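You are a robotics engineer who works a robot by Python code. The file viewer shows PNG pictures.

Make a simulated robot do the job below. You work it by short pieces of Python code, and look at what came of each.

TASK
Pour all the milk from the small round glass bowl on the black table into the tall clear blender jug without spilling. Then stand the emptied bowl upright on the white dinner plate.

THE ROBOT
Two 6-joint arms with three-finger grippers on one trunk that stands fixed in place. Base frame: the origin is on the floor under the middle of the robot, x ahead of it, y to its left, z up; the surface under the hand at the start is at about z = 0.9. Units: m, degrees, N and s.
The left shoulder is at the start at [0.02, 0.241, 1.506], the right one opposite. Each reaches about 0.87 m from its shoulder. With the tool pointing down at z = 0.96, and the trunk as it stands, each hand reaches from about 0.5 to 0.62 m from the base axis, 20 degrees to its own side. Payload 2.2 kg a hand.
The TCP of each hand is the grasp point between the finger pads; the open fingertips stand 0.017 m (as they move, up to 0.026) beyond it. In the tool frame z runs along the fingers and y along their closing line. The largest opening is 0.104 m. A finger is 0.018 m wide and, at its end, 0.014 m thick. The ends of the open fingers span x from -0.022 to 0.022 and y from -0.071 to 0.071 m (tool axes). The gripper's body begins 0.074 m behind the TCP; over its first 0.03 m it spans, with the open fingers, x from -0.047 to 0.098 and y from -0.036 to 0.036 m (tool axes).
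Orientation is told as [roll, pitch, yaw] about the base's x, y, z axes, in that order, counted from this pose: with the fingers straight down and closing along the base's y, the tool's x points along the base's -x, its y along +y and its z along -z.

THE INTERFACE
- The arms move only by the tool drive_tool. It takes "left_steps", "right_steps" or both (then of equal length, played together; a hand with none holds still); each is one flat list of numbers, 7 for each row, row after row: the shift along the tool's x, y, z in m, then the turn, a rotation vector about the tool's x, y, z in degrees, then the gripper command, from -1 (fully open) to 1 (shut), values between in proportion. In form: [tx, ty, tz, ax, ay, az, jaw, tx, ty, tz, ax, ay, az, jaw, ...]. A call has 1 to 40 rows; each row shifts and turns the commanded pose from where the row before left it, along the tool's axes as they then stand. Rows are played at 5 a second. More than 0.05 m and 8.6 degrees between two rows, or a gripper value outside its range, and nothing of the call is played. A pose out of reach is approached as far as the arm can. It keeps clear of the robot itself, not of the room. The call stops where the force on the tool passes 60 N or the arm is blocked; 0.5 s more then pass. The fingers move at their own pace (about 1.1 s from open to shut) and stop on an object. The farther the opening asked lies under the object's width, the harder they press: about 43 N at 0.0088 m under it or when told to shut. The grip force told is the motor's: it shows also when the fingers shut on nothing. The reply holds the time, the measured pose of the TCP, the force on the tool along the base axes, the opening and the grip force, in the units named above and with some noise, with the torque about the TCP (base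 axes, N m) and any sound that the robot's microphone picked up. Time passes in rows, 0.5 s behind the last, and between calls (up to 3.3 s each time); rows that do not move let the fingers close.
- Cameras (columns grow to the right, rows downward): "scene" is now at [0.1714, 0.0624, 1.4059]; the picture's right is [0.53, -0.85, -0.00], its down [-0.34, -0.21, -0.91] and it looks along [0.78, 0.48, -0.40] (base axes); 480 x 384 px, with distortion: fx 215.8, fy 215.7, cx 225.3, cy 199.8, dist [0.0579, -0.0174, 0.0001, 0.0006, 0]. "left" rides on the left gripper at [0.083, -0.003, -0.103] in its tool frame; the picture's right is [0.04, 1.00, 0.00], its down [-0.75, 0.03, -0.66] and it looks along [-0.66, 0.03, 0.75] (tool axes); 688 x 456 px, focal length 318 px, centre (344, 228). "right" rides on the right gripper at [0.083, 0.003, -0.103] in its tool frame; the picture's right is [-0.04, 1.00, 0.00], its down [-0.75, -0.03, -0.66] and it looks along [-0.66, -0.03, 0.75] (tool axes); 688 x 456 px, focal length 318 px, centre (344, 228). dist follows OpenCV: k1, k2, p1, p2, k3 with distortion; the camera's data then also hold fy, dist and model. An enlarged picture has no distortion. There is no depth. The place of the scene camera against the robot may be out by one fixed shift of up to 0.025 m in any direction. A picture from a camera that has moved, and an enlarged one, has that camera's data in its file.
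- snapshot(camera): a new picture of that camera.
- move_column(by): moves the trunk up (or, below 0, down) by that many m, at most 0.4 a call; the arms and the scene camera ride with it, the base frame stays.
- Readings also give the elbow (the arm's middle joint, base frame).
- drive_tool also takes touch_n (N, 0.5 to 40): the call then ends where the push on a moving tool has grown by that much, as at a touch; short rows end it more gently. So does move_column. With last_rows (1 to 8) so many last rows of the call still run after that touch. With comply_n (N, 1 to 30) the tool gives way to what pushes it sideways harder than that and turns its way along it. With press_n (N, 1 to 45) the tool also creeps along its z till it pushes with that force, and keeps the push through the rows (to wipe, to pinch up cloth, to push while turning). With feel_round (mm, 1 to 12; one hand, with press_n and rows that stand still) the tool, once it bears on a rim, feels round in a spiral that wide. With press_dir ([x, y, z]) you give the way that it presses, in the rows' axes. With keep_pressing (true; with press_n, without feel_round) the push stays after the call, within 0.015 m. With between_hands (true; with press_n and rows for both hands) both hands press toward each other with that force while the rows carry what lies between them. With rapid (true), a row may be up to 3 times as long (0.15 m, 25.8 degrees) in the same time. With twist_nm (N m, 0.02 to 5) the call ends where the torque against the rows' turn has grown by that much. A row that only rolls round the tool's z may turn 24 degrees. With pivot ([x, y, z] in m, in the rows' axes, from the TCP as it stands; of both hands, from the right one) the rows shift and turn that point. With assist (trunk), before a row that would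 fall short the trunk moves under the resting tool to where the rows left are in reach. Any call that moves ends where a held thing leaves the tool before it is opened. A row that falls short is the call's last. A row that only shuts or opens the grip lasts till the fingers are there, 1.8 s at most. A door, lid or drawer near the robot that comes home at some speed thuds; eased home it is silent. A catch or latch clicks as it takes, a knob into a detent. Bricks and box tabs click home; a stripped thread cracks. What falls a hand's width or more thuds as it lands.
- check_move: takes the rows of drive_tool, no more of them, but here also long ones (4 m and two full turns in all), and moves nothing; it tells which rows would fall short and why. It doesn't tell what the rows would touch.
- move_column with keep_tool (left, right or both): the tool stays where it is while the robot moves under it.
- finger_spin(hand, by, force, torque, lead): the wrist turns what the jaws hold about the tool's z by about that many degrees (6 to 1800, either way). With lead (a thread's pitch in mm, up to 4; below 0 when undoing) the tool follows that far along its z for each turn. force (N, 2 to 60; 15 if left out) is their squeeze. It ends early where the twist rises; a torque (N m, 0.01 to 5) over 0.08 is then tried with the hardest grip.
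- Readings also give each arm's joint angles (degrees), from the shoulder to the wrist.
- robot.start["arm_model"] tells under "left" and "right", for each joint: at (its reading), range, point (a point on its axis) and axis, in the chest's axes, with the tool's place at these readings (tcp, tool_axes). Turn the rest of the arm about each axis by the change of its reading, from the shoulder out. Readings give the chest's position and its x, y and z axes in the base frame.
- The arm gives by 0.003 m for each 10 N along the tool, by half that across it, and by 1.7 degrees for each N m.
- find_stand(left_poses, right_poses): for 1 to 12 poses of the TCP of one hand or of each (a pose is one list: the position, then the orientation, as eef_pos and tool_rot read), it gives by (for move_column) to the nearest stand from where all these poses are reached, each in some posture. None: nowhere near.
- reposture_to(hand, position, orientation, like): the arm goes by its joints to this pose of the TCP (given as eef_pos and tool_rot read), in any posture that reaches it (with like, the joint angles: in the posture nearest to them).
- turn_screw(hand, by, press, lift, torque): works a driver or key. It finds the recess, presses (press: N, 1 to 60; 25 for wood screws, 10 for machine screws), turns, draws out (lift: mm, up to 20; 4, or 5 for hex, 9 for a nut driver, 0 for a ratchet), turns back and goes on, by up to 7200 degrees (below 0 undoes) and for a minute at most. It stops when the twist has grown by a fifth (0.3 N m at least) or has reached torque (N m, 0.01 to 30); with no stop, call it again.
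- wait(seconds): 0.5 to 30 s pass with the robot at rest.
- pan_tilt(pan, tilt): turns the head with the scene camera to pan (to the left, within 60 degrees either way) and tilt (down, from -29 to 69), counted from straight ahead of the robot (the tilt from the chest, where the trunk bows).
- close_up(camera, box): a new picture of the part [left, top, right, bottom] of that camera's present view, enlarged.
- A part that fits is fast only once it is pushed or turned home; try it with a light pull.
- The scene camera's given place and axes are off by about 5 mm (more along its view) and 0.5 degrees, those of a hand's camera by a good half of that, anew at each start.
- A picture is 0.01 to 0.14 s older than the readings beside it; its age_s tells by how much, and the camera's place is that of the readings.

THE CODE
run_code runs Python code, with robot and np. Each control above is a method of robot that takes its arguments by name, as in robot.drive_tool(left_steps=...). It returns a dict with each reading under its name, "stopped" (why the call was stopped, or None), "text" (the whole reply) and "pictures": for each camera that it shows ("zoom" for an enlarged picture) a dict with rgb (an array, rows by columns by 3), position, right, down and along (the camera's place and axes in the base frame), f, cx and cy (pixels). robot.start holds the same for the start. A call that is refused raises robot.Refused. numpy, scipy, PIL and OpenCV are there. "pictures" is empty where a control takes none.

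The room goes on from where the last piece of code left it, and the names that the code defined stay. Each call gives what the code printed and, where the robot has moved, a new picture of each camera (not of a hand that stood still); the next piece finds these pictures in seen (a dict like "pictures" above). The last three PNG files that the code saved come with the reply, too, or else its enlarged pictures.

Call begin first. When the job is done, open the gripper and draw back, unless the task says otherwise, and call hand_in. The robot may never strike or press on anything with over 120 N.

Request:
begin()

```text
The code runs in /workdir/runs/start0.
time_s: 0.0
left_eef_pos: [0.4077, 0.5011, 1.6205]
left_tool_rot: [-0.1, 0.0, -0.2]
left_force: [-0.5, 0.5, -0.8]
left_ft_torque: [0.03, -0.05, 0.01]
left_finger_gap: 0.1041
left_grasp_force: 0.0
left_joint angles: [-10.0, 146.3, 0.0, 72.5, 146.7, -94.5, -9.7]
left_elbow: [0.0997, 0.4339, 1.7807]
right_eef_pos: [0.5146, -0.2408, 1.1162]
right_tool_rot: [0.0, 0.0, 0.0]
right_force: [-0.7, -0.4, -0.8]
right_ft_torque: [0.04, -0.02, 0.0]
right_finger_gap: 0.1041
right_grasp_force: 0.1
right_joint angles: [29.4, 0.0, 0.0, 85.7, 0.0, -115.2, 0.0]
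right_elbow: [0.2163, -0.2439, 1.222]
trunk travel left (down, up): [-0.698, 0.044]
chest position: [0.0012, 0.0007, 1.5055]
chest axes: [[1.0, 0.0, -0.0008], [0.0, 1.0, -0.0001], [0.0008, 0.0001, 1.0]]
head pan, tilt: [31.7, 23.8]
at 0 s; pictures: scene, right, left
```

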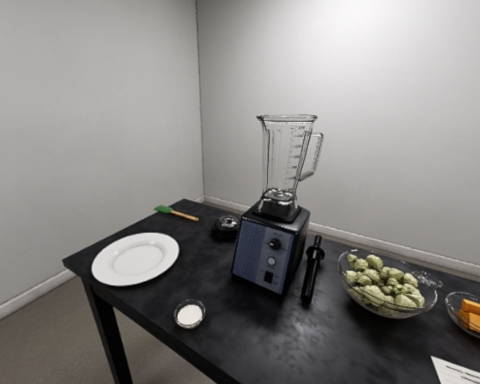

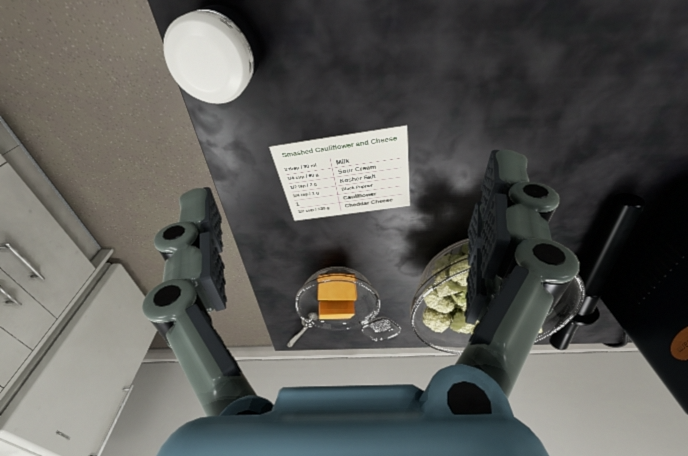

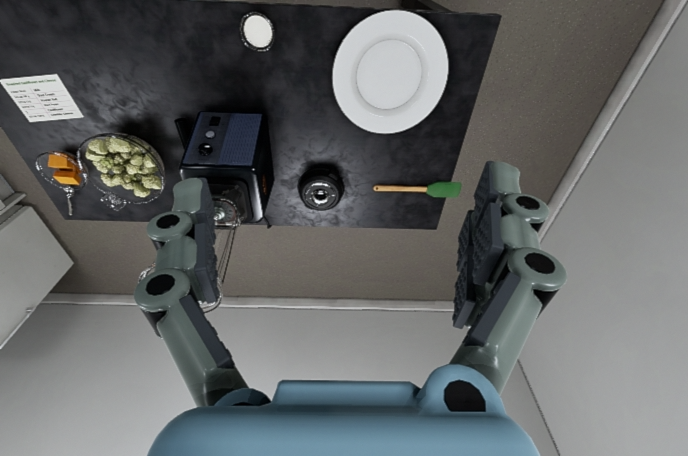

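```python
import json
s=robot.start
print(s.keys())
for k,v in s['pictures'].items():
    print(k,{a:(b if a!='rgb' else b.shape) for a,b in v.items()})
print(json.dumps(s['arm_model'],default=lambda x:np.array(x).tolist()))
r=robot.close_up(camera='scene',box=[150,275,230,345])
r=robot.close_up(camera='scene',box=[220,100,350,230])
r=robot.close_up(camera='left',box=[215,0,305,70])
```

```text
dict_keys(['stopped', 'text', 'time_s', 'left_eef_pos', 'left_tool_rot', 'left_force', 'left_ft_torque', 'left_finger_gap', 'left_grasp_force', 'left_joint angles', 'left_elbow', 'right_eef_pos', 'right_tool_rot', 'right_force', 'right_ft_torque', 'right_finger_gap', 'right_grasp_force', 'right_joint angles', 'right_elbow', 'trunk travel left (down, up)', 'chest position', 'chest axes', 'head pan, tilt', 'pictures', 'arm_model'])
scene {'position': array([0.1714, 0.0624, 1.4059]), 'right': array([ 5.250e-01, -8.511e-01, -1.000e-04]), 'down': array([-0.3443, -0.2123, -0.9145]), 'along': array([ 0.7784,  0.4801, -0.4045]), 'f': 215.8, 'cx': 225.3, 'cy': 199.8, 'fy': 215.7, 'dist': array([ 0.0579, -0.0174,  0.0001,  0.0006,  0.    ]), 'model': 'radial', 'age_s': 0.041, 'rgb': (384, 480, 3)}
right {'position': array([ 0.4321, -0.2371,  1.2207]), 'right': array([ 4.050e-02,  9.992e-01, -6.000e-04]), 'down': array([ 0.7537, -0.0301,  0.6565]), 'along': array([ 0.656 , -0.0269, -0.7543]), 'f': 318.0, 'cx': 344.0, 'cy': 228.0, 'age_s': 0.045, 'rgb': (456, 688, 3)}
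left {'position': array([0.3243, 0.4975, 1.7215]), 'right': array([-3.800e-02,  9.992e-01, -5.000e-04]), 'down': array([0.7539, 0.029 , 0.6563]), 'along': array([ 0.6558,  0.0245, -0.7545]), 'f': 318.0, 'cx': 344.0, 'cy': 228.0, 'age_s': 0.043, 'rgb': (456, 688, 3)}
{"left": {"at": [-10.05, 146.26, 0.0, 72.5, 146.7, -94.47, -9.71], "range": [[-66.0, 170.0], [-23.0, 147.0], [0.0, 0.0], [2.0, 144.0], [-164.0, 164.0], [-115.0, 115.0], [-172.0, 172.0]], "point": [[0.0195, 0.17, 0.0003], [0.0195, 0.241, 0.0003], [0.0344, 0.2981, 0.0846], [0.0991, 0.4316, 0.2761], [0.1939, 0.4646, 0.3095], [0.4056, 0.5006, 0.3268], [0.4057, 0.5006, 0.2718]], "axis": [[0.0, -1.0, -0.0001], [0.9847, 0.0, -0.1741], [0.0, 0.0, 0.0], [-0.0967, 0.8317, -0.5468], [-0.9827, -0.167, -0.0803], [0.1676, -0.9859, -0.0005], [-0.0022, -0.0008, 1.0]], "slides": [false, false, false, false, false, false, false], "tcp": [0.4061, 0.5008, 0.1147], "tool_axes": [[-1.0, 0.001, -0.0022], [0.001, 1.0, 0.0008], [0.0022, 0.0008, -1.0]]}, "right": {"at": [29.44, 0.0, 0.0, 85.74, 0.0, -115.15, 0.0], "range": [[-66.0, 170.0], [-23.0, 147.0], [0.0, 0.0], [2.0, 144.0], [-164.0, 164.0], [-115.0, 115.0], [-172.0, 172.0]], "point": [[0.0195, -0.1704, 0.0002], [0.0195, -0.2414, 0.0002], [0.0701, -0.2414, -0.0894], [0.2148, -0.2414, -0.2836], [0.3194, -0.2414, -0.268], [0.5144, -0.2414, -0.1762], [0.5144, -0.2414, -0.2312]], "axis": [[0.0, -1.0, -0.0001], [-0.8707, 0.0001, -0.4919], [0.0, 0.0, 0.0], [0.0, -1.0, -0.0001], [0.9048, -0.0001, 0.4259], [0.0, -1.0, -0.0001], [0.0009, 0.0001, -1.0]], "slides": [false, false, false, false, false, false, false], "tcp": [0.5146, -0.2414, -0.3884], "tool_axes": [[-1.0, 0.0, -0.0009], [0.0, 1.0, 0.0001], [0.0009, 0.0001, -1.0]]}}
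at 0 s; pictures: 002_zoom.png, 003_zoom.png, 004_zoom.png
```

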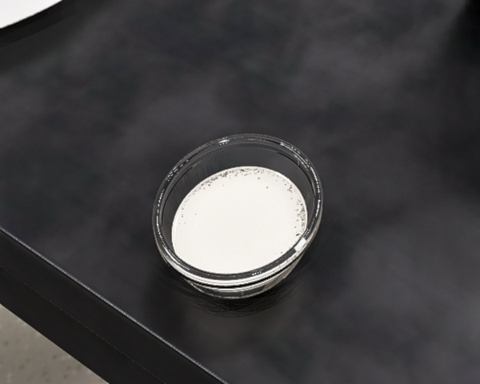

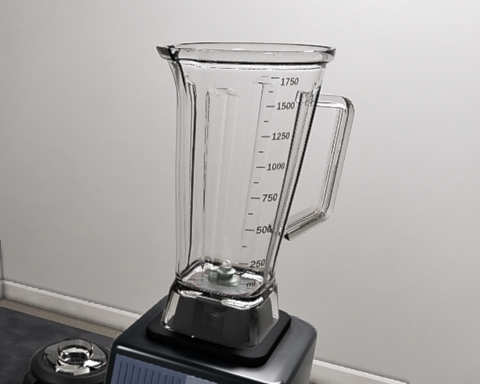

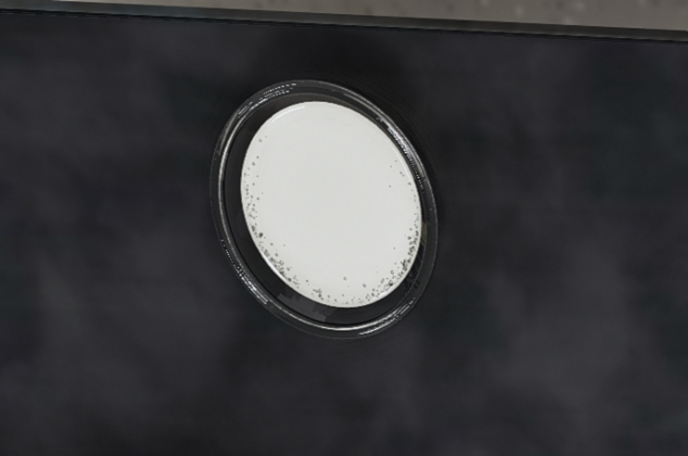

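```python
import cv2
from scipy.spatial.transform import Rotation as Rot
from PIL import Image, ImageDraw
np.set_printoptions(precision=4,suppress=True)
def ray(p,u,v):
    fy=p.get('fy',p['f'])
    if p.get('dist') is not None and np.any(p['dist']):
        K=np.array([[p['f'],0,p['cx']],[0,fy,p['cy']],[0,0,1.]])
        x,y=cv2.undistortPoints(np.array([[[u,v]]],float),K,np.array(p['dist']))[0,0]
    else:
        x,y=(u-p['cx'])/p['f'],(v-p['cy'])/fy
    d=np.array(p['along'])+x*np.array(p['right'])+y*np.array(p['down'])
    return np.array(p['position']),d/np.linalg.norm(d)
def onz(p,u,v,z):
    o,d=ray(p,u,v); return o+d*(z-o[2])/d[2]
def tri(*rays):
    A=np.zeros((3,3));b=np.zeros(3)
    for o,d in rays:
        M=np.eye(3)-np.outer(d,d);A+=M;b+=M@o
    x=np.linalg.solve(A,b)
    return x,[float(np.linalg.norm(np.cross(x-o,d))) for o,d in rays]
def proj(p,X):
    X=np.atleast_2d(X)-np.array(p['position'])
    z=X@np.array(p['along']);x=X@np.array(p['right'])/z;y=X@np.array(p['down'])/z
    if p.get('dist') is not None and np.any(p['dist']):
        k1,k2,p1,p2,k3=p['dist'];r2=x*x+y*y;k=1+k1*r2+k2*r2**2+k3*r2**3
        x,y=x*k+2*p1*x*y+p2*(r2+2*x*x),y*k+p1*(r2+2*y*y)+2*p2*x*y
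    return np.stack([p['cx']+p['f']*x,p['cy']+p.get('fy',p['f'])*y],1)
S0=s['pictures']['scene'];L0=s['pictures']['left'];R0=s['pictures']['right']
print('milk',tri(ray(S0,189.3,314.5),ray(L0,257.5,31.5)))
print('plate',tri(ray(S0,136,258),ray(L0,390,73)))
print('corner',tri(ray(S0,63,260),ray(L0,501,14)))
print('spat',tri(ray(S0,198,219),ray(L0,375,188)))
for pt in [(257,117),(316,117),(288,116)]: print(ray(S0,*pt))
zj=robot.close_up(camera='left',box=[110,130,300,330])['pictures']['zoom']
print({a:b for a,b in zj.items() if a!='rgb'})
```

```text
milk (array([0.449 , 0.325 , 0.9448]), [0.010337661883453994, 0.010337661883453935])
plate (array([0.5202, 0.6138, 0.9411]), [0.010064960758735407, 0.010064960758735244])
corner (array([0.4022, 0.8325, 0.9234]), [0.008978666930018555, 0.008978666930018525])
spat (array([0.8396, 0.6118, 0.9364]), [0.007237179452348438, 0.007237179452348574])
(array([0.1714, 0.0624, 1.4059]), array([ 0.9129,  0.4048, -0.0525]))
(array([0.1714, 0.0624, 1.4059]), array([ 0.9819,  0.182 , -0.0517]))
(array([0.1714, 0.0624, 1.4059]), array([ 0.9569,  0.2863, -0.0484]))
{'position': array([0.3243, 0.4975, 1.7215]), 'right': array([-0.038 ,  0.9992, -0.0005]), 'down': array([0.7539, 0.029 , 0.6563]), 'along': array([ 0.6558,  0.0245, -0.7545]), 'f': 724.9, 'cx': 660.9, 'cy': 223.4, 'age_s': 0.043}
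at 0 s; pictures: 005_zoom.png
```

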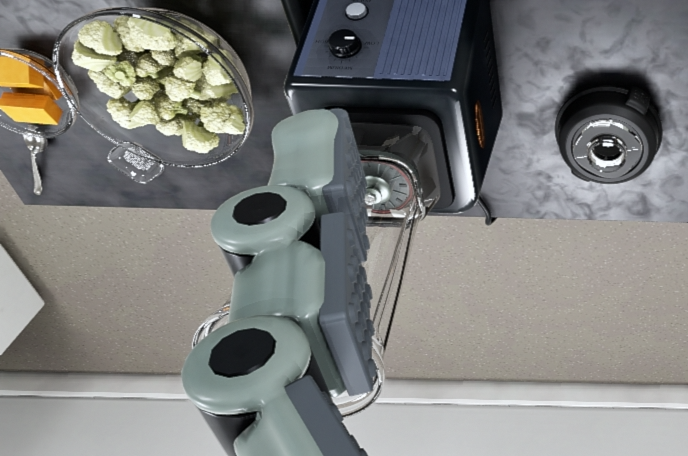

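```python
RB=np.diag([-1.,1,-1])
def rpy2R(rpy): return Rot.from_euler('xyz',rpy,degrees=True).as_matrix()@RB
def R2rpy(R): return Rot.from_matrix(R@RB.T).as_euler('xyz',degrees=True)
last=dict(s)
def upd(r):
    global last
    if 'left_eef_pos' in r: last=r
    return r
def pose(h='left'): return np.array(last[h+'_eef_pos']),rpy2R(last[h+'_tool_rot'])
def rows_from(poses,p0,R0,jaw):
    out=[]
    for i,(p,R) in enumerate(poses):
        j=jaw[i] if hasattr(jaw,'__len__') else jaw
        out.append(list(R0.T@(p-p0))+list(np.degrees(Rot.from_matrix(R0.T@R).as_rotvec()))+[j])
        p0,R0=p,R
    return out
def interp(p0,R0,p1,R1,ds=0.03,da=6,ease=False,n=None):
    rv=Rot.from_matrix(R0.T@R1).as_rotvec()
    if n is None:
        n=max(np.linalg.norm(p1-p0)/ds,np.degrees(np.linalg.norm(rv))/da)
        n=int(np.ceil(max(1,n*(1.57 if ease else 1))))
    ts=np.arange(1,n+1)/n
    if ease: ts=(1-np.cos(np.pi*ts))/2
    return [(p0+(p1-p0)*t,R0@Rot.from_rotvec(rv*t).as_matrix()) for t in ts]
def flat(rows): return [float(x) for r in rows for x in r]
def brief(r,h='left'):
    print('t',r.get('time_s'),'stop',r.get('stopped'),'pos',r[h+'_eef_pos'],'rot',r[h+'_tool_rot'],'F',r[h+'_force'],'T',r[h+'_ft_torque'],'gap',r[h+'_finger_gap'],'grip',r[h+'_grasp_force'],'\n   q',r[h+'_joint angles'],'elbow',r[h+'_elbow'],'chest',r['chest position'])
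    for l in r['text'].split('\n'):
        if any(w in l.lower() for w in ['sound','heard','micro','short','thud','click']): print('   >>',l)
def go(p1,R1,jaw,h='left',ds=0.03,da=6,ease=False,n=None,**kw):
    p0,R0=pose(h)
    rows=rows_from(interp(p0,R0,np.array(p1,float),R1,ds,da,ease,n),p0,R0,jaw)
    for i in range(0,len(rows),40):
        r=upd(robot.drive_tool(**{h+'_steps':flat(rows[i:i+40])},**kw))
        if r['stopped']: break
    brief(r,h);return r
def chk(poses,jaw=-1,h='left'):
    p0,R0=pose(h)
    r=robot.check_move(**{h+'_steps':flat(rows_from([(np.array(p,float),R) for p,R in poses],p0,R0,jaw))})
    print(r['text']);return r
r=chk([([0.50,0.28,1.62],rpy2R([0,0,0]))])
r=chk([([0.50,0.40,1.62],rpy2R([0,-15,-20]))])
```

```text
left hand would fall short: row 1 (row 1: joint 2 at its end (1 is at the shoulder); short by 0.235 m and 0.0 degrees; no clear posture reaches the last pose from here; with assist the robot looks for a place from which the rows are in reach)
left hand would fall short: row 1 (row 1: joint 2 at its end (1 is at the shoulder); short by 0.13 m and 24.0 degrees; no clear posture reaches the last pose from here; it does with the tool turned by [-10.0, -28.0, 0.0] degrees about the base axes; with assist the robot looks for a place from which the rows are in reach)
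at 0 s; pictures: scene
```

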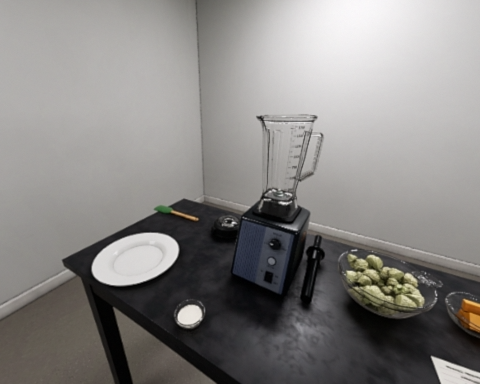

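```python
from scipy.optimize import least_squares
AM=s['arm_model']
ACT=[0,1,3,4,5,6]
def fk(q,h='left',chest=None,pts=False):
    m=AM[h]
    R=np.eye(3);t=np.zeros(3);P=[]
    for i in range(7):
        p=np.array(m['point'][i]);P.append(R@p+t)
        a=np.array(m['axis'][i])
        if not a.any(): continue
        Ri=Rot.from_rotvec(a/np.linalg.norm(a)*np.radians(q[i]-m['at'][i])).as_matrix()
        t=t+R@(p-Ri@p);R=R@Ri
    c=np.array(last['chest position']) if chest is None else np.array(chest)
    T=np.array(m['tool_axes']).T
    if pts: return np.array(P)+c
    return R@np.array(m['tcp'])+t+c,R@T
print(fk(s['left_joint angles']),pose())
def ik(p,R,q0,h='left',chest=None):
    rg=np.array(AM[h]['range'])[ACT]
    def full(x):
        q=np.zeros(7);q[ACT]=x;return q
    def f(x):
        pp,RR=fk(full(x),h,chest)
        return np.r_[pp-p,0.2*Rot.from_matrix(RR@R.T).as_rotvec()]
    x0=np.clip(np.array(q0,float)[ACT],rg[:,0]+.01,rg[:,1]-.01)
    o=least_squares(f,x0,bounds=(rg[:,0],rg[:,1]),x_scale=50,max_nfev=60)
    return full(o.x),np.linalg.norm(o.fun)
def ikall(p,R,h='left',chest=None,n=14):
    rg=np.array(AM[h]['range']);rng=np.random.default_rng(0);out=[]
    for k in range(n):
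        q,e=ik(np.array(p),R,rng.uniform(rg[:,0],rg[:,1]+1e-9),h,chest)
        if e<1e-3 and not any(np.abs(q-o).max()<3 for o in out): out.append(q)
    return out
def toolR(az,pitch,roll=0):
    # fingers point along azimuth az (deg from +x), pitch deg below horizontal; roll 0 = camera on top
    a,p=np.radians([az,pitch])
    z=np.array([np.cos(a)*np.cos(p),np.sin(a)*np.cos(p),-np.sin(p)])
    x=np.array([np.cos(a)*np.sin(p),np.sin(a)*np.sin(p),np.cos(p)])
    return np.stack([x,np.cross(z,x),z],1)@Rot.from_euler('z',roll,degrees=True).as_matrix()
import time
t=time.time()
np.set_printoptions(precision=3,suppress=True,linewidth=160)
for az in [0,-30,-60,-90]:
  for pt in [30,45,60]:
    for ro in [0,180]:
        print(az,pt,ro,[q.round(0).tolist() for q in ikall([0.45,0.33,0.94],toolR(az,pt,ro),n=6)])
print(time.time()-t)
```

```text
(array([0.4071, 0.5014, 1.6207]), array([[-1.    ,  0.0009,  0.0026],
       [ 0.0009,  1.    ,  0.0014],
       [-0.0026,  0.0014, -1.    ]])) (array([0.4077, 0.5011, 1.6205]), array([[-1.    ,  0.0035, -0.    ],
       [ 0.0035,  1.    , -0.0017],
       [ 0.    , -0.0017, -1.    ]]))
0 30 0 [[-13.0, 13.0, 0.0, 85.0, -162.0, 12.0, -6.0]]
0 30 180 []
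0 45 0 []
0 45 180 []
0 60 0 []
0 60 180 [[-4.0, 14.0, 0.0, 90.0, 14.0, -57.0, 0.0]]
-30 30 0 [[-7.0, 23.0, 0.0, 74.0, -87.0, 34.0, -85.0], [-7.0, 23.0, 0.0, 74.0, 93.0, -34.0, 95.0]]
-30 30 180 [[-7.0, 23.0, 0.0, 74.0, -87.0, 34.0, 95.0]]
-30 45 0 [[-6.0, 23.0, 0.0, 82.0, -122.0, 43.0, -52.0]]
-30 45 180 [[-6.0, 23.0, 0.0, 82.0, -122.0, 43.0, 128.0]]
-30 60 0 [[-1.0, 21.0, 0.0, 85.0, -141.0, 59.0, -38.0], [-1.0, 21.0, 0.0, 85.0, 39.0, -59.0, 142.0]]
-30 60 180 [[-1.0, 21.0, 0.0, 85.0, -141.0, 59.0, 142.0]]
-60 30 0 [[9.0, 26.0, 0.0, 51.0, -85.0, 68.0, -107.0]]
-60 30 180 [[9.0, 26.0, 0.0, 51.0, -85.0, 68.0, 73.0]]
-60 45 0 [[6.0, 26.0, 0.0, 65.0, -106.0, 65.0, -88.0]]
-60 45 180 [[6.0, 26.0, 0.0, 65.0, -106.0, 65.0, 92.0]]
-60 60 0 [[7.0, 23.0, 0.0, 73.0, -128.0, 71.0, -73.0]]
-60 60 180 [[7.0, 23.0, 0.0, 73.0, -128.0, 71.0, 107.0]]
-90 30 0 []
-90 30 180 []
-90 45 0 [[26.0, 23.0, 0.0, 38.0, -116.0, 87.0, -119.0]]
-90 45 180 [[26.0, 23.0, 0.0, 38.0, -116.0, 87.0, 61.0]]
-90 60 0 [[19.0, 21.0, 0.0, 58.0, -130.0, 86.0, -105.0]]
-90 60 180 [[19.0, 21.0, 0.0, 58.0, -130.0, 86.0, 75.0]]
19.163135290145874
at 0 s; pictures: none, as the robot has not moved
```

```python
p,R=pose()
tg=([0.43,0.52,1.62],rpy2R([0,-8,-33]))
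print(ik(np.array(tg[0]),tg[1],last['left_joint angles']))
r=chk([tg])
if 'fall short' not in r['text'] or 'no row' in r['text'].lower():
    r=go(tg[0],tg[1],-1)
    print(r['text'])
    L1=r['pictures']['left']
```

```text
(array([-11.633, 143.296,   0.   ,  67.48 , 149.669, -91.051, -45.941]), np.float64(3.784260181255087e-12))
every row is in reach
t 1.8 stop None pos [0.4305, 0.5184, 1.6193] rot [0.2, -7.9, -32.7] F [0.1, -0.3, 0.5] T [0.03, 0.01, -0.01] gap 0.1041 grip 0.1 
   q [-11.5, 143.3, 0.0, 67.9, 149.5, -90.7, -45.5] elbow [0.105, 0.4455, 1.7725] chest [0.0011, 0.0005, 1.5055]
time_s: 1.8
left_eef_pos: [0.4305, 0.5184, 1.6193]
left_tool_rot: [0.2, -7.9, -32.7]
left_force: [0.1, -0.3, 0.5]
left_ft_torque: [0.03, 0.01, -0.01]
left_finger_gap: 0.1041
left_grasp_force: 0.1
left_joint angles: [-11.5, 143.3, 0.0, 67.9, 149.5, -90.7, -45.5]
left_elbow: [0.105, 0.4455, 1.7725]
right_eef_pos: [0.5147, -0.2418, 1.1177]
right_tool_rot: [0.0, 0.0, 0.0]
right_force: [-0.5, -0.5, 0.0]
right_ft_torque: [-0.03, 0.01, 0.0]
right_finger_gap: 0.1041
right_grasp_force: 0.0
right_joint angles: [29.5, 0.0, 0.0, 85.7, 0.0, -115.2, 0.0]
right_elbow: [0.2163, -0.2439, 1.222]
left joints allow a turn about the tool's z of: [120.0, -210.0]
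trunk travel left (down, up): [-0.698, 0.044]
chest position: [0.0011, 0.0005, 1.5055]
chest axes: [[1.0, 0.0, -0.0008], [0.0, 1.0, 0.0], [0.0008, 0.0, 1.0]]
head pan, tilt: [31.7, 23.8]
Traceback (most recent call last):
  File "code5", line 8, in <module>
    L1=r['pictures']['left']
       ~~~~~~~~~~~~~^^^^^^^^
KeyError: 'left'
at 2 s; pictures: scene, left
```

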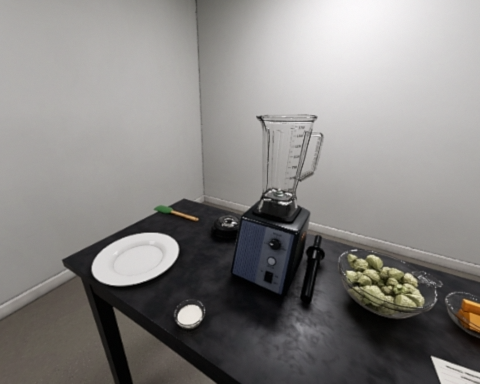

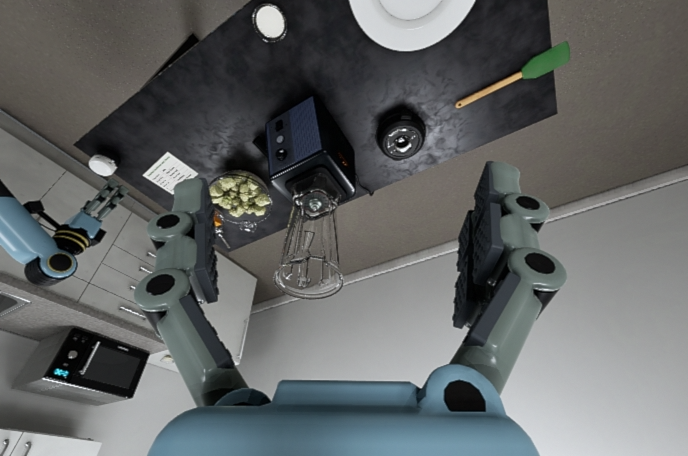

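```python
L1=seen['left']
def zoom(cam,box): return robot.close_up(camera=cam,box=[int(b) for b in box])['pictures']['zoom']
ZJ1=zoom('left',[245,225,375,311])
ZJS=zoom('scene',[248,90,332,157])
ZR=zoom('left',[0,160,170,290])
for z in (ZJ1,ZJS): print({a:b for a,b in z.items() if a!='rgb'})
```

```text
{'position': array([0.348, 0.567, 1.708]), 'right': array([ 0.507,  0.862, -0.003]), 'down': array([ 0.568, -0.331,  0.754]), 'along': array([ 0.649, -0.384, -0.657]), 'f': 1682.7, 'cx': 523.9, 'cy': 16.3, 'age_s': 0.019}
{'position': array([0.171, 0.062, 1.406]), 'right': array([ 0.525, -0.851, -0.   ]), 'down': array([-0.344, -0.212, -0.915]), 'along': array([ 0.778,  0.48 , -0.404]), 'f': 1252.3, 'cx': -129.6, 'cy': 628.5, 'age_s': 0.016}
at 2 s; pictures: 012_zoom.png, 013_zoom.png, 014_zoom.png
```

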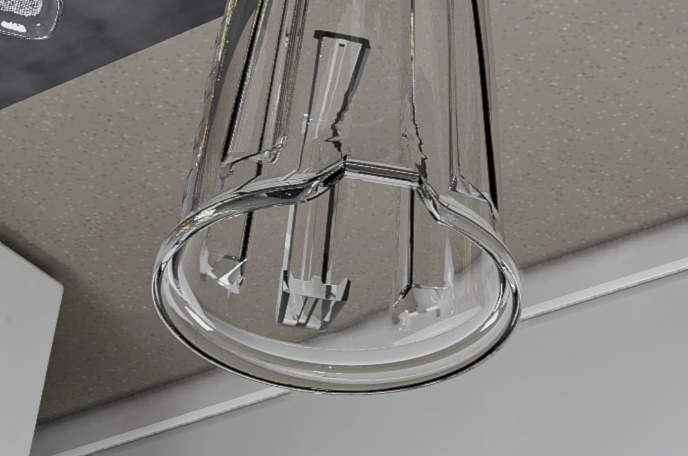

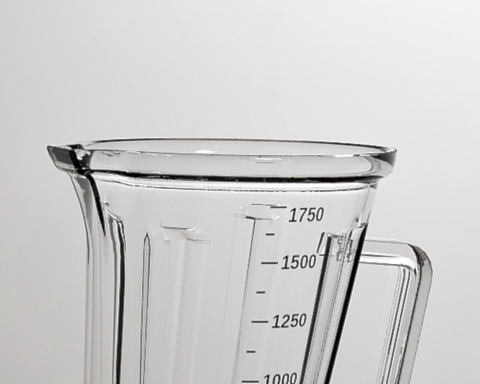

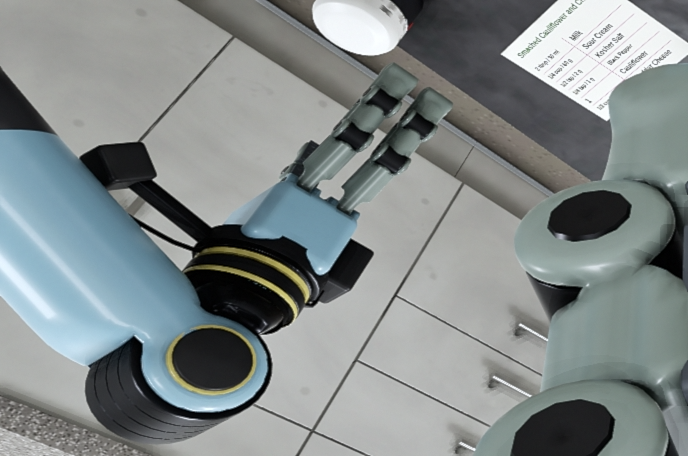

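```python
def trace(poses,q0=None,h='left',chest=None,every=1):
    q=np.array(last[h+'_joint angles'] if q0 is None else q0,float);Q=[]
    for i,(p,R) in enumerate(poses):
        q,e=ik(np.array(p),R,q,h,chest);Q.append(q)
        if every and (i%every==0 or i==len(poses)-1): print(i,np.array(p),q[ACT].round(0),'err %.4f'%e,'elb',fk(q,h,chest,True)[3])
    return Q
p,R=pose()
for tg in [([0.50,0.58,1.42],rpy2R([0,-15,-55])),([0.36,0.42,1.15],rpy2R([0,0,-30]))]:
    trace(interp(p,R,np.array(tg[0]),tg[1],n=6)); chk([tg])
```

```text
0 [0.442 0.529 1.586] [-14. 141.  69. 149. -87. -49.] err 0.0000 elb [0.112 0.459 1.757]
1 [0.454 0.539 1.553] [-16. 138.  70. 149. -83. -54.] err 0.0000 elb [0.121 0.471 1.742]
2 [0.465 0.549 1.52 ] [-20. 136.  69. 149. -80. -60.] err 0.0000 elb [0.133 0.48  1.728]
3 [0.477 0.559 1.486] [-24. 134.  67. 151. -77. -66.] err 0.0000 elb [0.147 0.486 1.712]
4 [0.488 0.57  1.453] [-30. 134.  64. 154. -75. -73.] err 0.0000 elb [0.164 0.49  1.696]
5 [0.5  0.58 1.42] [-36. 133.  60. 158. -73. -81.] err 0.0000 elb [0.184 0.491 1.677]
every row is in reach
0 [0.419 0.502 1.541] [ -7. 137.  85. 141. -81. -36.] err 0.0000 elb [0.082 0.476 1.75 ]
1 [0.407 0.486 1.463] [ -6. 129.  98. 131. -74. -26.] err 0.0000 elb [0.075 0.507 1.719]
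2 [0.395 0.469 1.385] [-10. 122. 107. 120. -68. -16.] err 0.0000 elb [0.081 0.531 1.682]
3 [0.384 0.453 1.306] [-18. 119. 113. 111. -60.  -8.] err 0.0000 elb [0.1   0.542 1.655]
4 [0.372 0.436 1.228] [-32. 123. 115. 105. -46.  -1.] err 0.0000 elb [0.144 0.53  1.648]
5 [0.36 0.42 1.15] [-49. 132. 114. 101. -30.   8.] err 0.0000 elb [0.214 0.496 1.634]
every row is in reach
at 2 s; pictures: scene
```

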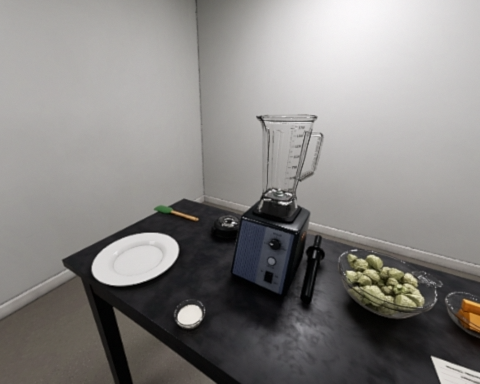

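```python
r=go([0.56,0.60,1.42],rpy2R([0,-18,-60]),-1,ds=0.03)
L2=robot.snapshot(camera='left')['pictures']['left']
```

```text
t 3.6 stop None pos [0.5189, 0.5784, 1.4759] rot [-0.3, -15.2, -52.4] F [-0.1, -0.3, -0.9] T [0.01, -0.02, 0.0] gap 0.1041 grip 0.0 
   q [-39.4, 138.5, 0.0, 48.9, 164.0, -81.9, -80.0] elbow [0.2084, 0.4656, 1.687] chest [0.0006, 0.0002, 1.5052]
   >> left hand out of reach, approached as far as the arm can: row 7 (row 7: joint 4 at its end (1 is at the shoulder); short by 0.02 m and 2.0 degrees)
at 4 s; pictures: scene, left
```

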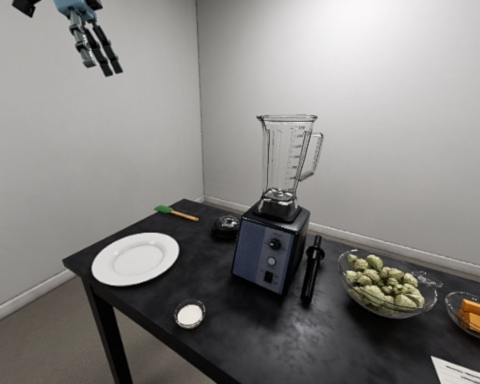

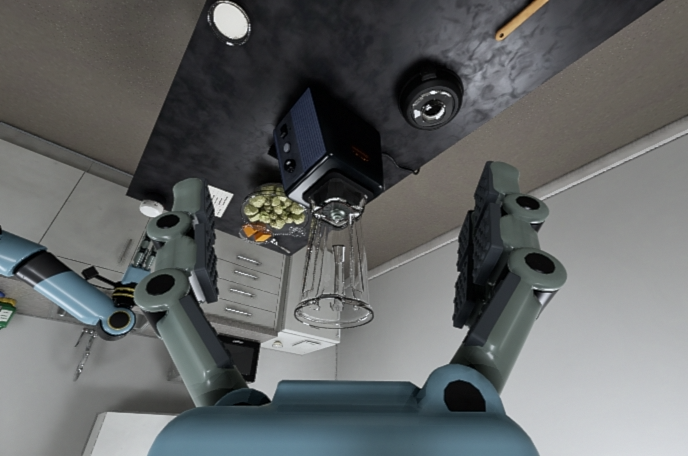

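```python
ZJ2=zoom('left',[270,265,400,351])
ZB2=zoom('left',[175,0,290,76])
ZH=zoom('scene',[0,0,160,128])
for z in (ZJ2,ZB2): print({a:b for a,b in z.items() if a!='rgb'})
```

```text
{'position': array([0.451, 0.661, 1.553]), 'right': array([ 0.768,  0.641, -0.017]), 'down': array([ 0.368, -0.419,  0.83 ]), 'along': array([ 0.525, -0.643, -0.557]), 'f': 1682.7, 'cx': 391.6, 'cy': -195.4, 'age_s': 0.044}
{'position': array([0.451, 0.661, 1.553]), 'right': array([ 0.768,  0.641, -0.017]), 'down': array([ 0.368, -0.419,  0.83 ]), 'along': array([ 0.525, -0.643, -0.557]), 'f': 1902.2, 'cx': 1011.1, 'cy': 1364.0, 'age_s': 0.044}
at 4 s; pictures: 021_zoom.png, 022_zoom.png, 023_zoom.png
```

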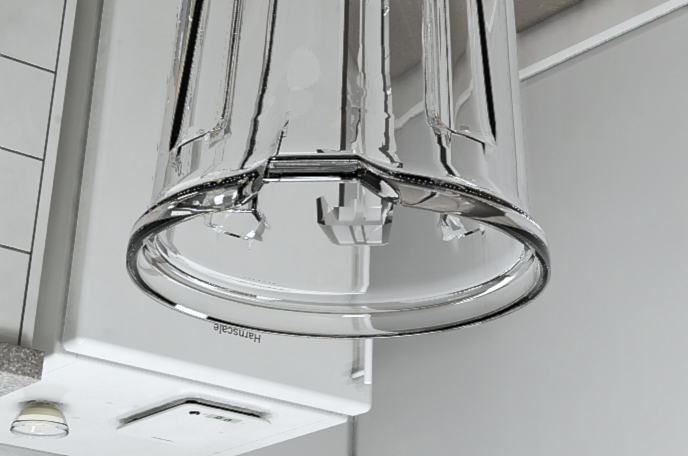

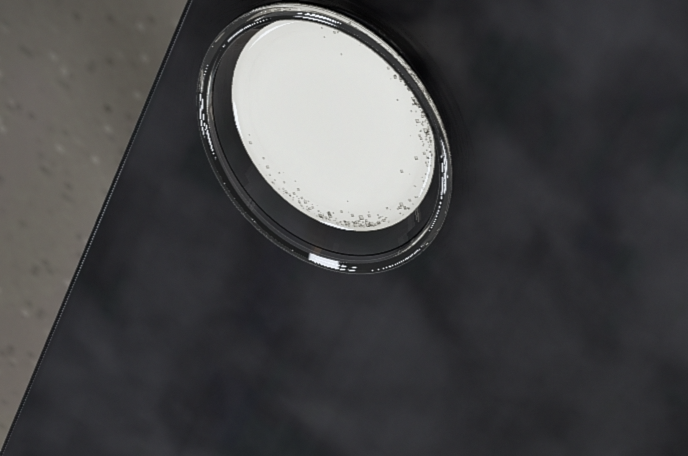

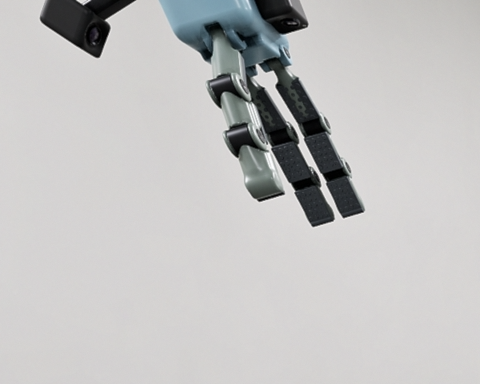

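```python
def fitcirc(obs,x0,fix=None):
    def f(x):
        res=[]
        for p,pts in obs:
            a=np.linspace(0,2*np.pi,1440)
            C=np.stack([x[0]+x[3]*np.cos(a),x[1]+x[3]*np.sin(a),x[2]+0*a],1)
            uv=proj(p,C);dist=np.linalg.norm(np.array(x[:3])-p['position'])
            for q in pts:
                d=np.linalg.norm(uv-q,axis=1);i=d.argmin()
                t=uv[(i+1)%1439]-uv[i-1];t/=np.linalg.norm(t)
                e=np.array(q)-uv[i]
                res.append((t[0]*e[1]-t[1]*e[0])/p['f']*dist*1000)
        if fix:
            for k,v in fix.items(): res.append((x[k]-v)*1e5)
        return np.array(res)
    o=least_squares(f,x0,diff_step=1e-4)
    return o.x,np.sqrt(np.mean(o.fun**2))
np.set_printoptions(precision=4,suppress=True,linewidth=160)
J1=[(153,283),(163,315),(200,355),(260,381),(350,393),(430,384),(490,358),(522,303),(510,258),(475,222),(165,248),(200,212)]
J2=[(127,258),(140,286),(190,314),(260,331),(350,337),(440,330),(510,308),(550,266),(535,228),(490,196),(145,218),(190,190)]
print('jug',fitcirc([(ZJ1,J1),(ZJ2,J2)],[0.75,0.25,1.37,0.07]))
print('spout',tri(ray(ZJ1,345,160),ray(ZJ2,272,157)),tri(ray(ZJ1,420,174),ray(ZJ2,358,156)))
ZB0=dict(L0);ZB0.update(f=318*688/105.6)
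B2=[(197,95),(205,55),(235,15),(285,2),(350,18),(410,65),(445,130),(452,175),(440,235),(410,266),(370,275),(300,260),(245,215),(208,150)]
B0=[(257.5,12.3),(239.5,29),(274.3,35.5),(258,52)]
print('milk',tri(ray(L0,257.5,31.5),ray(L1,269,21.5),ray(L2,230.5,20.5)))
print('spat',tri(ray(L0,375,188),ray(L1,457,105),ray(L2,498,37)))
print('lid',tri(ray(L0,321.5,193),ray(L1,401.5,140),ray(L2,433,109)))
for z in [0.92,0.93,0.94,0.95,0.96]: print(fitcirc([(ZB2,B2)],[0.45,0.32,z,0.04],{2:z}))
```

```text
jug (array([0.7864, 0.2274, 1.3699, 0.0717]), np.float64(1.9498753745006945))
spout (array([0.7238, 0.2733, 1.3623]), [0.0003642216591314282, 0.00036422165913157063]) (array([0.7419, 0.2921, 1.3632]), [0.00025158199907638024, 0.00025158199907618774])
milk (array([0.4587, 0.3152, 0.9259]), [0.002952361946830265, 0.0024596099923181944, 0.002090821596644302])
spat (array([0.8583, 0.6109, 0.9144]), [0.0027822658873691195, 0.0018783864077184667, 0.0015347838468908487])
lid (array([0.8572, 0.4508, 0.9572]), [0.0012789922802354213, 0.003883955080718808, 0.004217507474589744])
(array([0.459 , 0.3067, 0.92  , 0.0383]), np.float64(0.5959466799995676))
(array([0.4588, 0.3123, 0.93  , 0.0377]), np.float64(0.5865335264924425))
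(array([0.4587, 0.3178, 0.94  , 0.0371]), np.float64(0.577120374451475))
(array([0.4586, 0.3234, 0.95  , 0.0365]), np.float64(0.5677072224336688))
(array([0.4585, 0.329 , 0.96  , 0.0358]), np.float64(0.5582940703173092))
at 4 s; pictures: none, as the robot has not moved
```

```python
def rot(a,deg):
    a=np.array(a,float);a/=np.linalg.norm(a);t=np.radians(deg)
    K=np.array([[0,-a[2],a[1]],[a[2],0,-a[0]],[-a[1],a[0],0]])
    return np.eye(3)+np.sin(t)*K+(1-np.cos(t))*K@K
def pourpose(lip,gam,psi,pitch,th,rb=0.037,roll=0):
    g=np.radians(gam);u=np.array([np.cos(g),np.sin(g),0]);a=np.cross([0,0,1],u)
    Q=rot(a,th)
    return np.array(lip)+Q@(-rb*u),Q@toolR(gam+psi,pitch,roll)
for gam,psi in [(-90,45),(-90,35),(-75,45),(-60,45),(-105,45),(90,-45),(90,-35),(75,-45)]:
    for pitch in [30]:
        g=np.radians(gam);u=np.array([np.cos(g),np.sin(g),0])
        lip=np.array([0.775,0.227,1.395])-0.015*u
        P=[pourpose(lip,gam,psi,pitch,th) for th in [0,30,60,90,115]]
        for q0 in ([30,20,0,60,-90,40,-80],[30,20,0,60,90,-40,100]):
            print('gam',gam,'psi',psi,'p',pitch)
            q=np.array(q0,float);o=''
            for p_,R_ in P:
                q,e=ik(p_,R_,q); o+=' %s %.3f |'%(q[ACT].round(0).astype(int).tolist(),e)
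            print(o)
```

```text
gam -90 psi 45 p 30
 [72, 16, 35, -125, 74, -57] 0.000 | [75, 9, 44, -156, 82, -60] 0.000 | [73, 7, 51, -164, 84, -75] 0.063 | [65, 8, 63, -164, 79, -96] 0.140 | [54, 8, 74, -164, 62, -123] 0.190 |
gam -90 psi 45 p 30
 [72, 16, 35, 55, -74, 122] 0.000 | [75, 9, 44, 24, -81, 120] 0.000 | [76, -1, 46, -8, -84, 112] 0.000 | [74, -10, 43, -40, -79, 105] 0.000 | [72, -16, 36, -66, -72, 105] 0.000 |
gam -90 psi 35 p 30
 [84, 16, 11, -121, 74, -76] 0.010 | [91, 10, 11, -153, 75, -74] 0.000 | [81, 7, 37, -164, 85, -79] 0.058 | [71, 7, 54, -164, 85, -96] 0.144 | [60, 8, 70, -164, 74, -120] 0.205 |
gam -90 psi 35 p 30
 [84, 16, 11, 59, -74, 104] 0.010 | [91, 10, 11, 27, -75, 106] 0.000 | [88, 0, 24, -4, -82, 107] 0.000 | [90, -9, 13, -36, -77, 109] 0.000 | [86, -15, 11, -63, -75, 111] 0.007 |
gam -75 psi 45 p 30
 [59, 14, 62, -137, 71, -33] 0.000 | [68, 7, 57, -164, 84, -44] 0.011 | [71, 8, 55, -164, 87, -62] 0.094 | [67, 8, 62, -164, 85, -83] 0.176 | [58, 9, 72, -164, 71, -112] 0.234 |
gam -75 psi 45 p 30
 [59, 14, 62, 43, -71, 147] 0.000 | [68, 6, 58, 12, -85, 137] 0.000 | [77, -4, 44, -19, -86, 127] 0.000 | [90, -12, 11, -48, -77, 130] 0.005 | [84, -16, 11, -70, -78, 125] 0.023 |
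gam -60 psi 45 p 30
 [53, 10, 76, -156, 71, -15] 0.000 | [64, 8, 65, -164, 86, -32] 0.045 | [71, 8, 56, -164, 91, -49] 0.124 | [71, 8, 57, -164, 91, -67] 0.208 | [64, 9, 66, -164, 83, -94] 0.274 |
gam -60 psi 45 p 30
 [53, 10, 76, 24, -71, 165] 0.000 | [66, 1, 64, -2, -87, 152] 0.000 | [81, -7, 34, -29, -87, 144] 0.000 | [89, -13, 11, -51, -83, 141] 0.031 | [84, -16, 11, -71, -85, 130] 0.059 |
gam -105 psi 45 p 30
 [84, 16, 11, -121, 74, -78] 0.029 | [90, 10, 11, -148, 72, -83] 0.006 | [76, 6, 43, -164, 81, -87] 0.032 | [64, 7, 63, -164, 76, -107] 0.102 | [53, 7, 75, -164, 58, -131] 0.143 |
gam -105 psi 45 p 30
 [84, 16, 11, 59, -74, 102] 0.029 | [90, 10, 11, 32, -72, 97] 0.006 | [78, 2, 42, 4, -81, 97] 0.000 | [68, -7, 56, -26, -77, 88] 0.000 | [60, -14, 59, -52, -65, 83] 0.000 |
gam 90 psi -45 p 30
 [75, -18, 28, -57, -74, -118] 0.000 | [76, -12, 41, -26, -81, -118] 0.000 | [76, -2, 46, 6, -84, -110] 0.000 | [73, 8, 46, 37, -79, -103] 0.000 | [70, 13, 41, 64, -71, -102] 0.000 |
gam 90 psi -45 p 30
 [75, -18, 28, 123, 74, 62] 0.000 | [76, -12, 41, 154, 81, 62] 0.000 | [72, -9, 51, 164, 83, 76] 0.057 | [64, -10, 64, 164, 79, 97] 0.133 | [54, -10, 75, 164, 63, 123] 0.182 |
gam 90 psi -35 p 30
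 [84, -18, 11, -59, -75, -103] 0.015 | [91, -12, 11, -28, -75, -103] 0.004 | [88, -3, 23, 3, -81, -105] 0.000 | [85, 7, 24, 35, -80, -104] 0.000 | [86, 13, 11, 62, -74, -110] 0.002 |
gam 90 psi -35 p 30
 [84, -18, 11, 121, 75, 77] 0.015 | [91, -12, 11, 152, 75, 77] 0.004 | [80, -9, 38, 164, 85, 81] 0.054 | [70, -9, 56, 164, 85, 97] 0.138 | [59, -10, 71, 164, 73, 120] 0.197 |
gam 75 psi -45 p 30
 [54, 3, 73, -164, 69, 10] 0.139 | [68, 1, 58, -164, 83, 36] 0.076 | [76, 1, 45, -163, 86, 55] 0.000 | [90, 9, 11, -133, 76, 52] 0.001 | [84, 14, 11, -110, 77, 56] 0.018 |
gam 75 psi -45 p 30
 [49, -13, 83, -26, -72, 172] 0.116 | [92, 4, 2, 32, -54, 172] 0.145 | [89, 10, 2, 57, -60, 172] 0.143 | [82, 13, 2, 83, -64, 172] 0.154 | [76, 12, 2, 105, -65, 172] 0.172 |
at 4 s; pictures: none, as the robot has not moved
```

```python
np.set_printoptions(precision=3,suppress=True,linewidth=160)
def route(way,n=4):
    out=[way[0]]
    for a,b in zip(way[:-1],way[1:]): out+=interp(np.array(a[0],float),a[1],np.array(b[0],float),b[1],n=n)
    return out
pp=pourpose([0.78,0.227,1.43],90,-45,30,0)
print('left pour')
way=[([0.40,0.27,1.05],toolR(40,30)),([0.459,0.318,0.94],toolR(40,30)),([0.48,0.31,1.10],toolR(40,30)),([0.58,0.27,1.30],toolR(45,30)),([0.64,0.24,1.44],toolR(45,30)),pp,([0.64,0.24,1.44],toolR(45,30)),([0.55,0.40,1.25],toolR(55,30)),([0.53,0.60,1.05],toolR(70,30)),([0.53,0.60,0.95],toolR(70,30))]
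Q=trace(route(way,2),[0,0,0,90,-70,-45,-110])
print('right pour')
pp=pourpose([0.78,0.227,1.43],-90,45,30,0)
way=[([0.40,0.37,1.05],toolR(-30,30)),([0.459,0.318,0.94],toolR(-30,30)),([0.48,0.31,1.10],toolR(-30,30)),([0.58,0.30,1.30],toolR(-45,30)),([0.64,0.28,1.44],toolR(-45,30)),pp,([0.64,0.28,1.44],toolR(-45,30)),([0.55,0.40,1.25],toolR(-20,30)),([0.53,0.60,1.05],toolR(10,30)),([0.53,0.60,0.95],toolR(10,30))]
Q=trace(route(way,2),[0,20,0,90,70,-45,110])
```

```text
left pour
0 [0.4  0.27 1.05] [ -19.  -19.  109.  -63.  -43. -126.] err 0.0000 elb [-0.056  0.127  1.189]
1 [0.429 0.294 0.995] [ -12.  -11.   95.  -64.  -43. -114.] err 0.0000 elb [-0.022  0.176  1.17 ]
2 [0.459 0.318 0.94 ] [  -5.   -5.   79.  -68.  -40. -101.] err 0.0000 elb [0.022 0.209 1.162]
3 [0.47  0.314 1.02 ] [  -6.   -8.   95.  -56.  -47. -120.] err 0.0000 elb [0.013 0.196 1.164]
4 [0.48 0.31 1.1 ] [  -5.  -10.  107.  -50.  -55. -135.] err 0.0000 elb [0.024 0.18  1.166]
5 [0.53 0.29 1.2 ] [   9.  -16.  110.  -52.  -67. -145.] err 0.0000 elb [0.101 0.144 1.185]
6 [0.58 0.27 1.3 ] [  26.  -20.  104.  -57.  -78. -150.] err 0.0000 elb [0.187 0.123 1.228]
7 [0.61  0.255 1.37 ] [  37.  -21.   99.  -58.  -84. -153.] err 0.0000 elb [0.239 0.118 1.269]
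8 [0.64 0.24 1.44] [  50.  -21.   90.  -58.  -89. -153.] err 0.0000 elb [0.285 0.12  1.321]
9 [0.71  0.215 1.435] [  60.  -18.   68.  -56.  -85. -140.] err 0.0000 elb [0.317 0.132 1.368]
10 [0.78 0.19 1.43] [  79.  -16.   27.  -54.  -74. -120.] err 0.0000 elb [0.349 0.144 1.475]
11 [0.71  0.215 1.435] [  60.  -18.   68.  -56.  -85. -140.] err 0.0000 elb [0.317 0.132 1.368]
12 [0.64 0.24 1.44] [  50.  -21.   90.  -58.  -89. -153.] err 0.0000 elb [0.285 0.12  1.321]
13 [0.595 0.32  1.345] [  34.  -12.  102.  -53.  -87. -149.] err 0.0000 elb [0.235 0.172 1.245]
14 [0.55 0.4  1.25] [  21.    2.  105.  -44.  -84. -138.] err 0.0000 elb [0.17  0.251 1.195]
15 [0.54 0.5  1.15] [  16.   15.   90.  -38.  -76. -119.] err 0.0000 elb [0.143 0.329 1.196]
16 [0.53 0.6  1.05] [  21.   21.   62.  -39.  -61. -101.] err 0.0000 elb [0.161 0.364 1.216]
17 [0.53 0.6  1.  ] [ 24.  19.  48. -46. -54. -92.] err 0.0000 elb [0.18  0.352 1.221]
18 [0.53 0.6  0.95] [ 35.  17.  20. -63. -43. -72.] err 0.0000 elb [0.234 0.339 1.253]
right pour
0 [0.4  0.37 1.05] [-25.  45. 101.  95. -24. 117.] err 0.0000 elb [-0.055  0.482  1.271]
1 [0.429 0.344 0.995] [-15.  31.  89.  89. -31. 110.] err 0.0000 elb [-0.027  0.417  1.213]
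2 [0.459 0.318 0.94 ] [ -6.  22.  74.  90. -34.  97.] err 0.0000 elb [0.017 0.367 1.185]
3 [0.47  0.314 1.02 ] [ -9.  27.  91.  74. -35. 122.] err 0.0000 elb [0.001 0.395 1.198]
4 [0.48 0.31 1.1 ] [ -9.  33. 104.  64. -39. 143.] err 0.0000 elb [0.004 0.428 1.217]
5 [0.53  0.305 1.2  ] [  5.  37. 105.  69. -54. 146.] err 0.0000 elb [0.076 0.448 1.236]
6 [0.58 0.3  1.3 ] [ 25.  35.  98.  73. -72. 145.] err 0.0000 elb [0.166 0.437 1.263]
7 [0.61 0.29 1.37] [ 37.  31.  94.  69. -81. 149.] err 0.0000 elb [0.223 0.416 1.289]
8 [0.64 0.28 1.44] [ 50.  26.  87.  64. -88. 151.] err 0.0000 elb [0.277 0.39  1.331]
9 [0.71  0.272 1.435] [ 60.  19.  67.  57. -85. 140.] err 0.0000 elb [0.317 0.353 1.37 ]
10 [0.78  0.264 1.43 ] [ 76.  14.  34.  53. -75. 125.] err 0.0000 elb [0.35  0.325 1.455]
11 [0.71  0.272 1.435] [ 60.  19.  67.  57. -85. 140.] err 0.0000 elb [0.317 0.353 1.37 ]
12 [0.64 0.28 1.44] [ 50.  26.  87.  64. -88. 151.] err 0.0000 elb [0.277 0.39  1.331]
13 [0.595 0.34  1.345] [ 28.  39. 101.  66. -70. 159.] err 0.0000 elb [0.17  0.458 1.284]
14 [0.55 0.4  1.25] [  5.  51. 106.  62. -45. 170.] err 0.0000 elb [0.069 0.508 1.293]
15 [0.54 0.5  1.15] [ -3.  50.  92.  57. -29. 172.] err 0.0014 elb [0.041 0.503 1.282]
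16 [0.53 0.6  1.05] [  3.  42.  68.  58. -17. 164.] err 0.0000 elb [0.062 0.471 1.252]
17 [0.53 0.6  1.  ] [  7.  37.  56.  82. -14. 133.] err 0.0000 elb [0.086 0.446 1.237]
18 [0.53 0.6  0.95] [ 16.  32.  37. 120. -17.  87.] err 0.0000 elb [0.128 0.423 1.234]
at 4 s; pictures: none, as the robot has not moved
```

```python
tp,tR=np.array([0.44,0.38,1.18]),toolR(45,35)
q,e=ik(tp,tR,[-10,0,0,110,-45,-55,-140]);print(q,e,R2rpy(tR))
# joint-space preview
q0=np.array(last['left_joint angles'])
for t in np.linspace(0,1,6): print(fk(q0+(q-q0)*t)[0])
try:
    r=upd(robot.reposture_to(hand='left',position=tp.tolist(),orientation=R2rpy(tR).tolist(),like=q.tolist()));brief(r)
except robot.Refused as ex: print('refused',ex)
```

```text
[  -3.221    4.902    0.     124.755  -32.578  -80.423 -139.765] 4.623522649910987e-09 [   0.   55. -135.]
[0.518 0.577 1.475]
[0.34  0.691 1.297]
[0.246 0.676 1.128]
[0.277 0.58  1.018]
[0.382 0.456 1.036]
[0.44 0.38 1.18]
t 8.3 stop None pos [0.4402, 0.3803, 1.1804] rot [-0.1, 55.0, -135.4] F [1.0, 0.4, 0.6] T [-0.04, 0.0, 0.02] gap 0.1041 grip 0.0 
   q [-3.7, 4.9, 0.0, 124.3, -32.6, -79.5, -139.5] elbow [0.0288, 0.2684, 1.1658] chest [0.0003, -0.0004, 1.5095]
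at 8 s; pictures: scene, left
```

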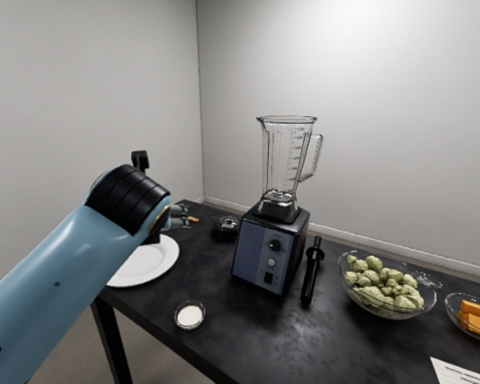

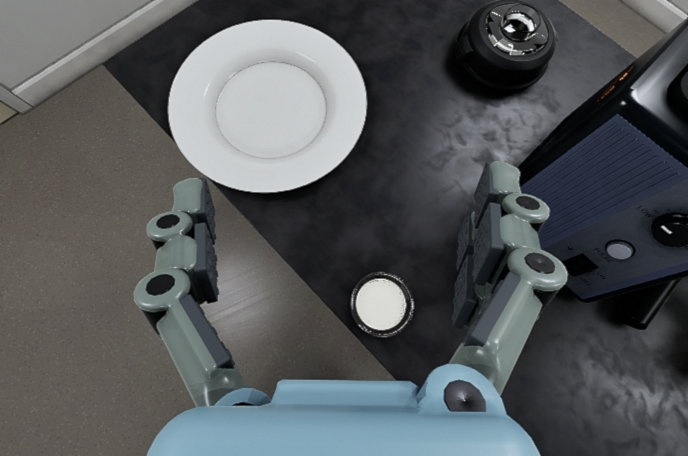

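```python
L3=seen['left'];S3=seen['scene']
ZB3=zoom('left',[322,264,442,344])
ZP3=zoom('left',[125,10,410,199])
ZBS=zoom('scene',[150,283,230,347])
for z in (ZB3,ZP3,ZBS): print({a:b for a,b in z.items() if a!='rgb'})
```

```text
{'position': array([0.412, 0.357, 1.306]), 'right': array([ 0.719, -0.694,  0.03 ]), 'down': array([-0.669, -0.703, -0.242]), 'along': array([ 0.189,  0.153, -0.97 ]), 'f': 1812.3, 'cx': 127.4, 'cy': -205.2, 'age_s': 0.026}
{'position': array([0.412, 0.357, 1.306]), 'right': array([ 0.719, -0.694,  0.03 ]), 'down': array([-0.669, -0.703, -0.242]), 'along': array([ 0.189,  0.153, -0.97 ]), 'f': 767.1, 'cx': 528.6, 'cy': 526.0, 'age_s': 0.026}
{'position': array([0.171, 0.062, 1.409]), 'right': array([ 0.525, -0.851, -0.   ]), 'down': array([-0.344, -0.212, -0.915]), 'along': array([ 0.778,  0.48 , -0.404]), 'f': 1312.0, 'cx': 451.6, 'cy': -495.3, 'age_s': 0.024}
at 8 s; pictures: 026_zoom.png, 027_zoom.png, 028_zoom.png
```

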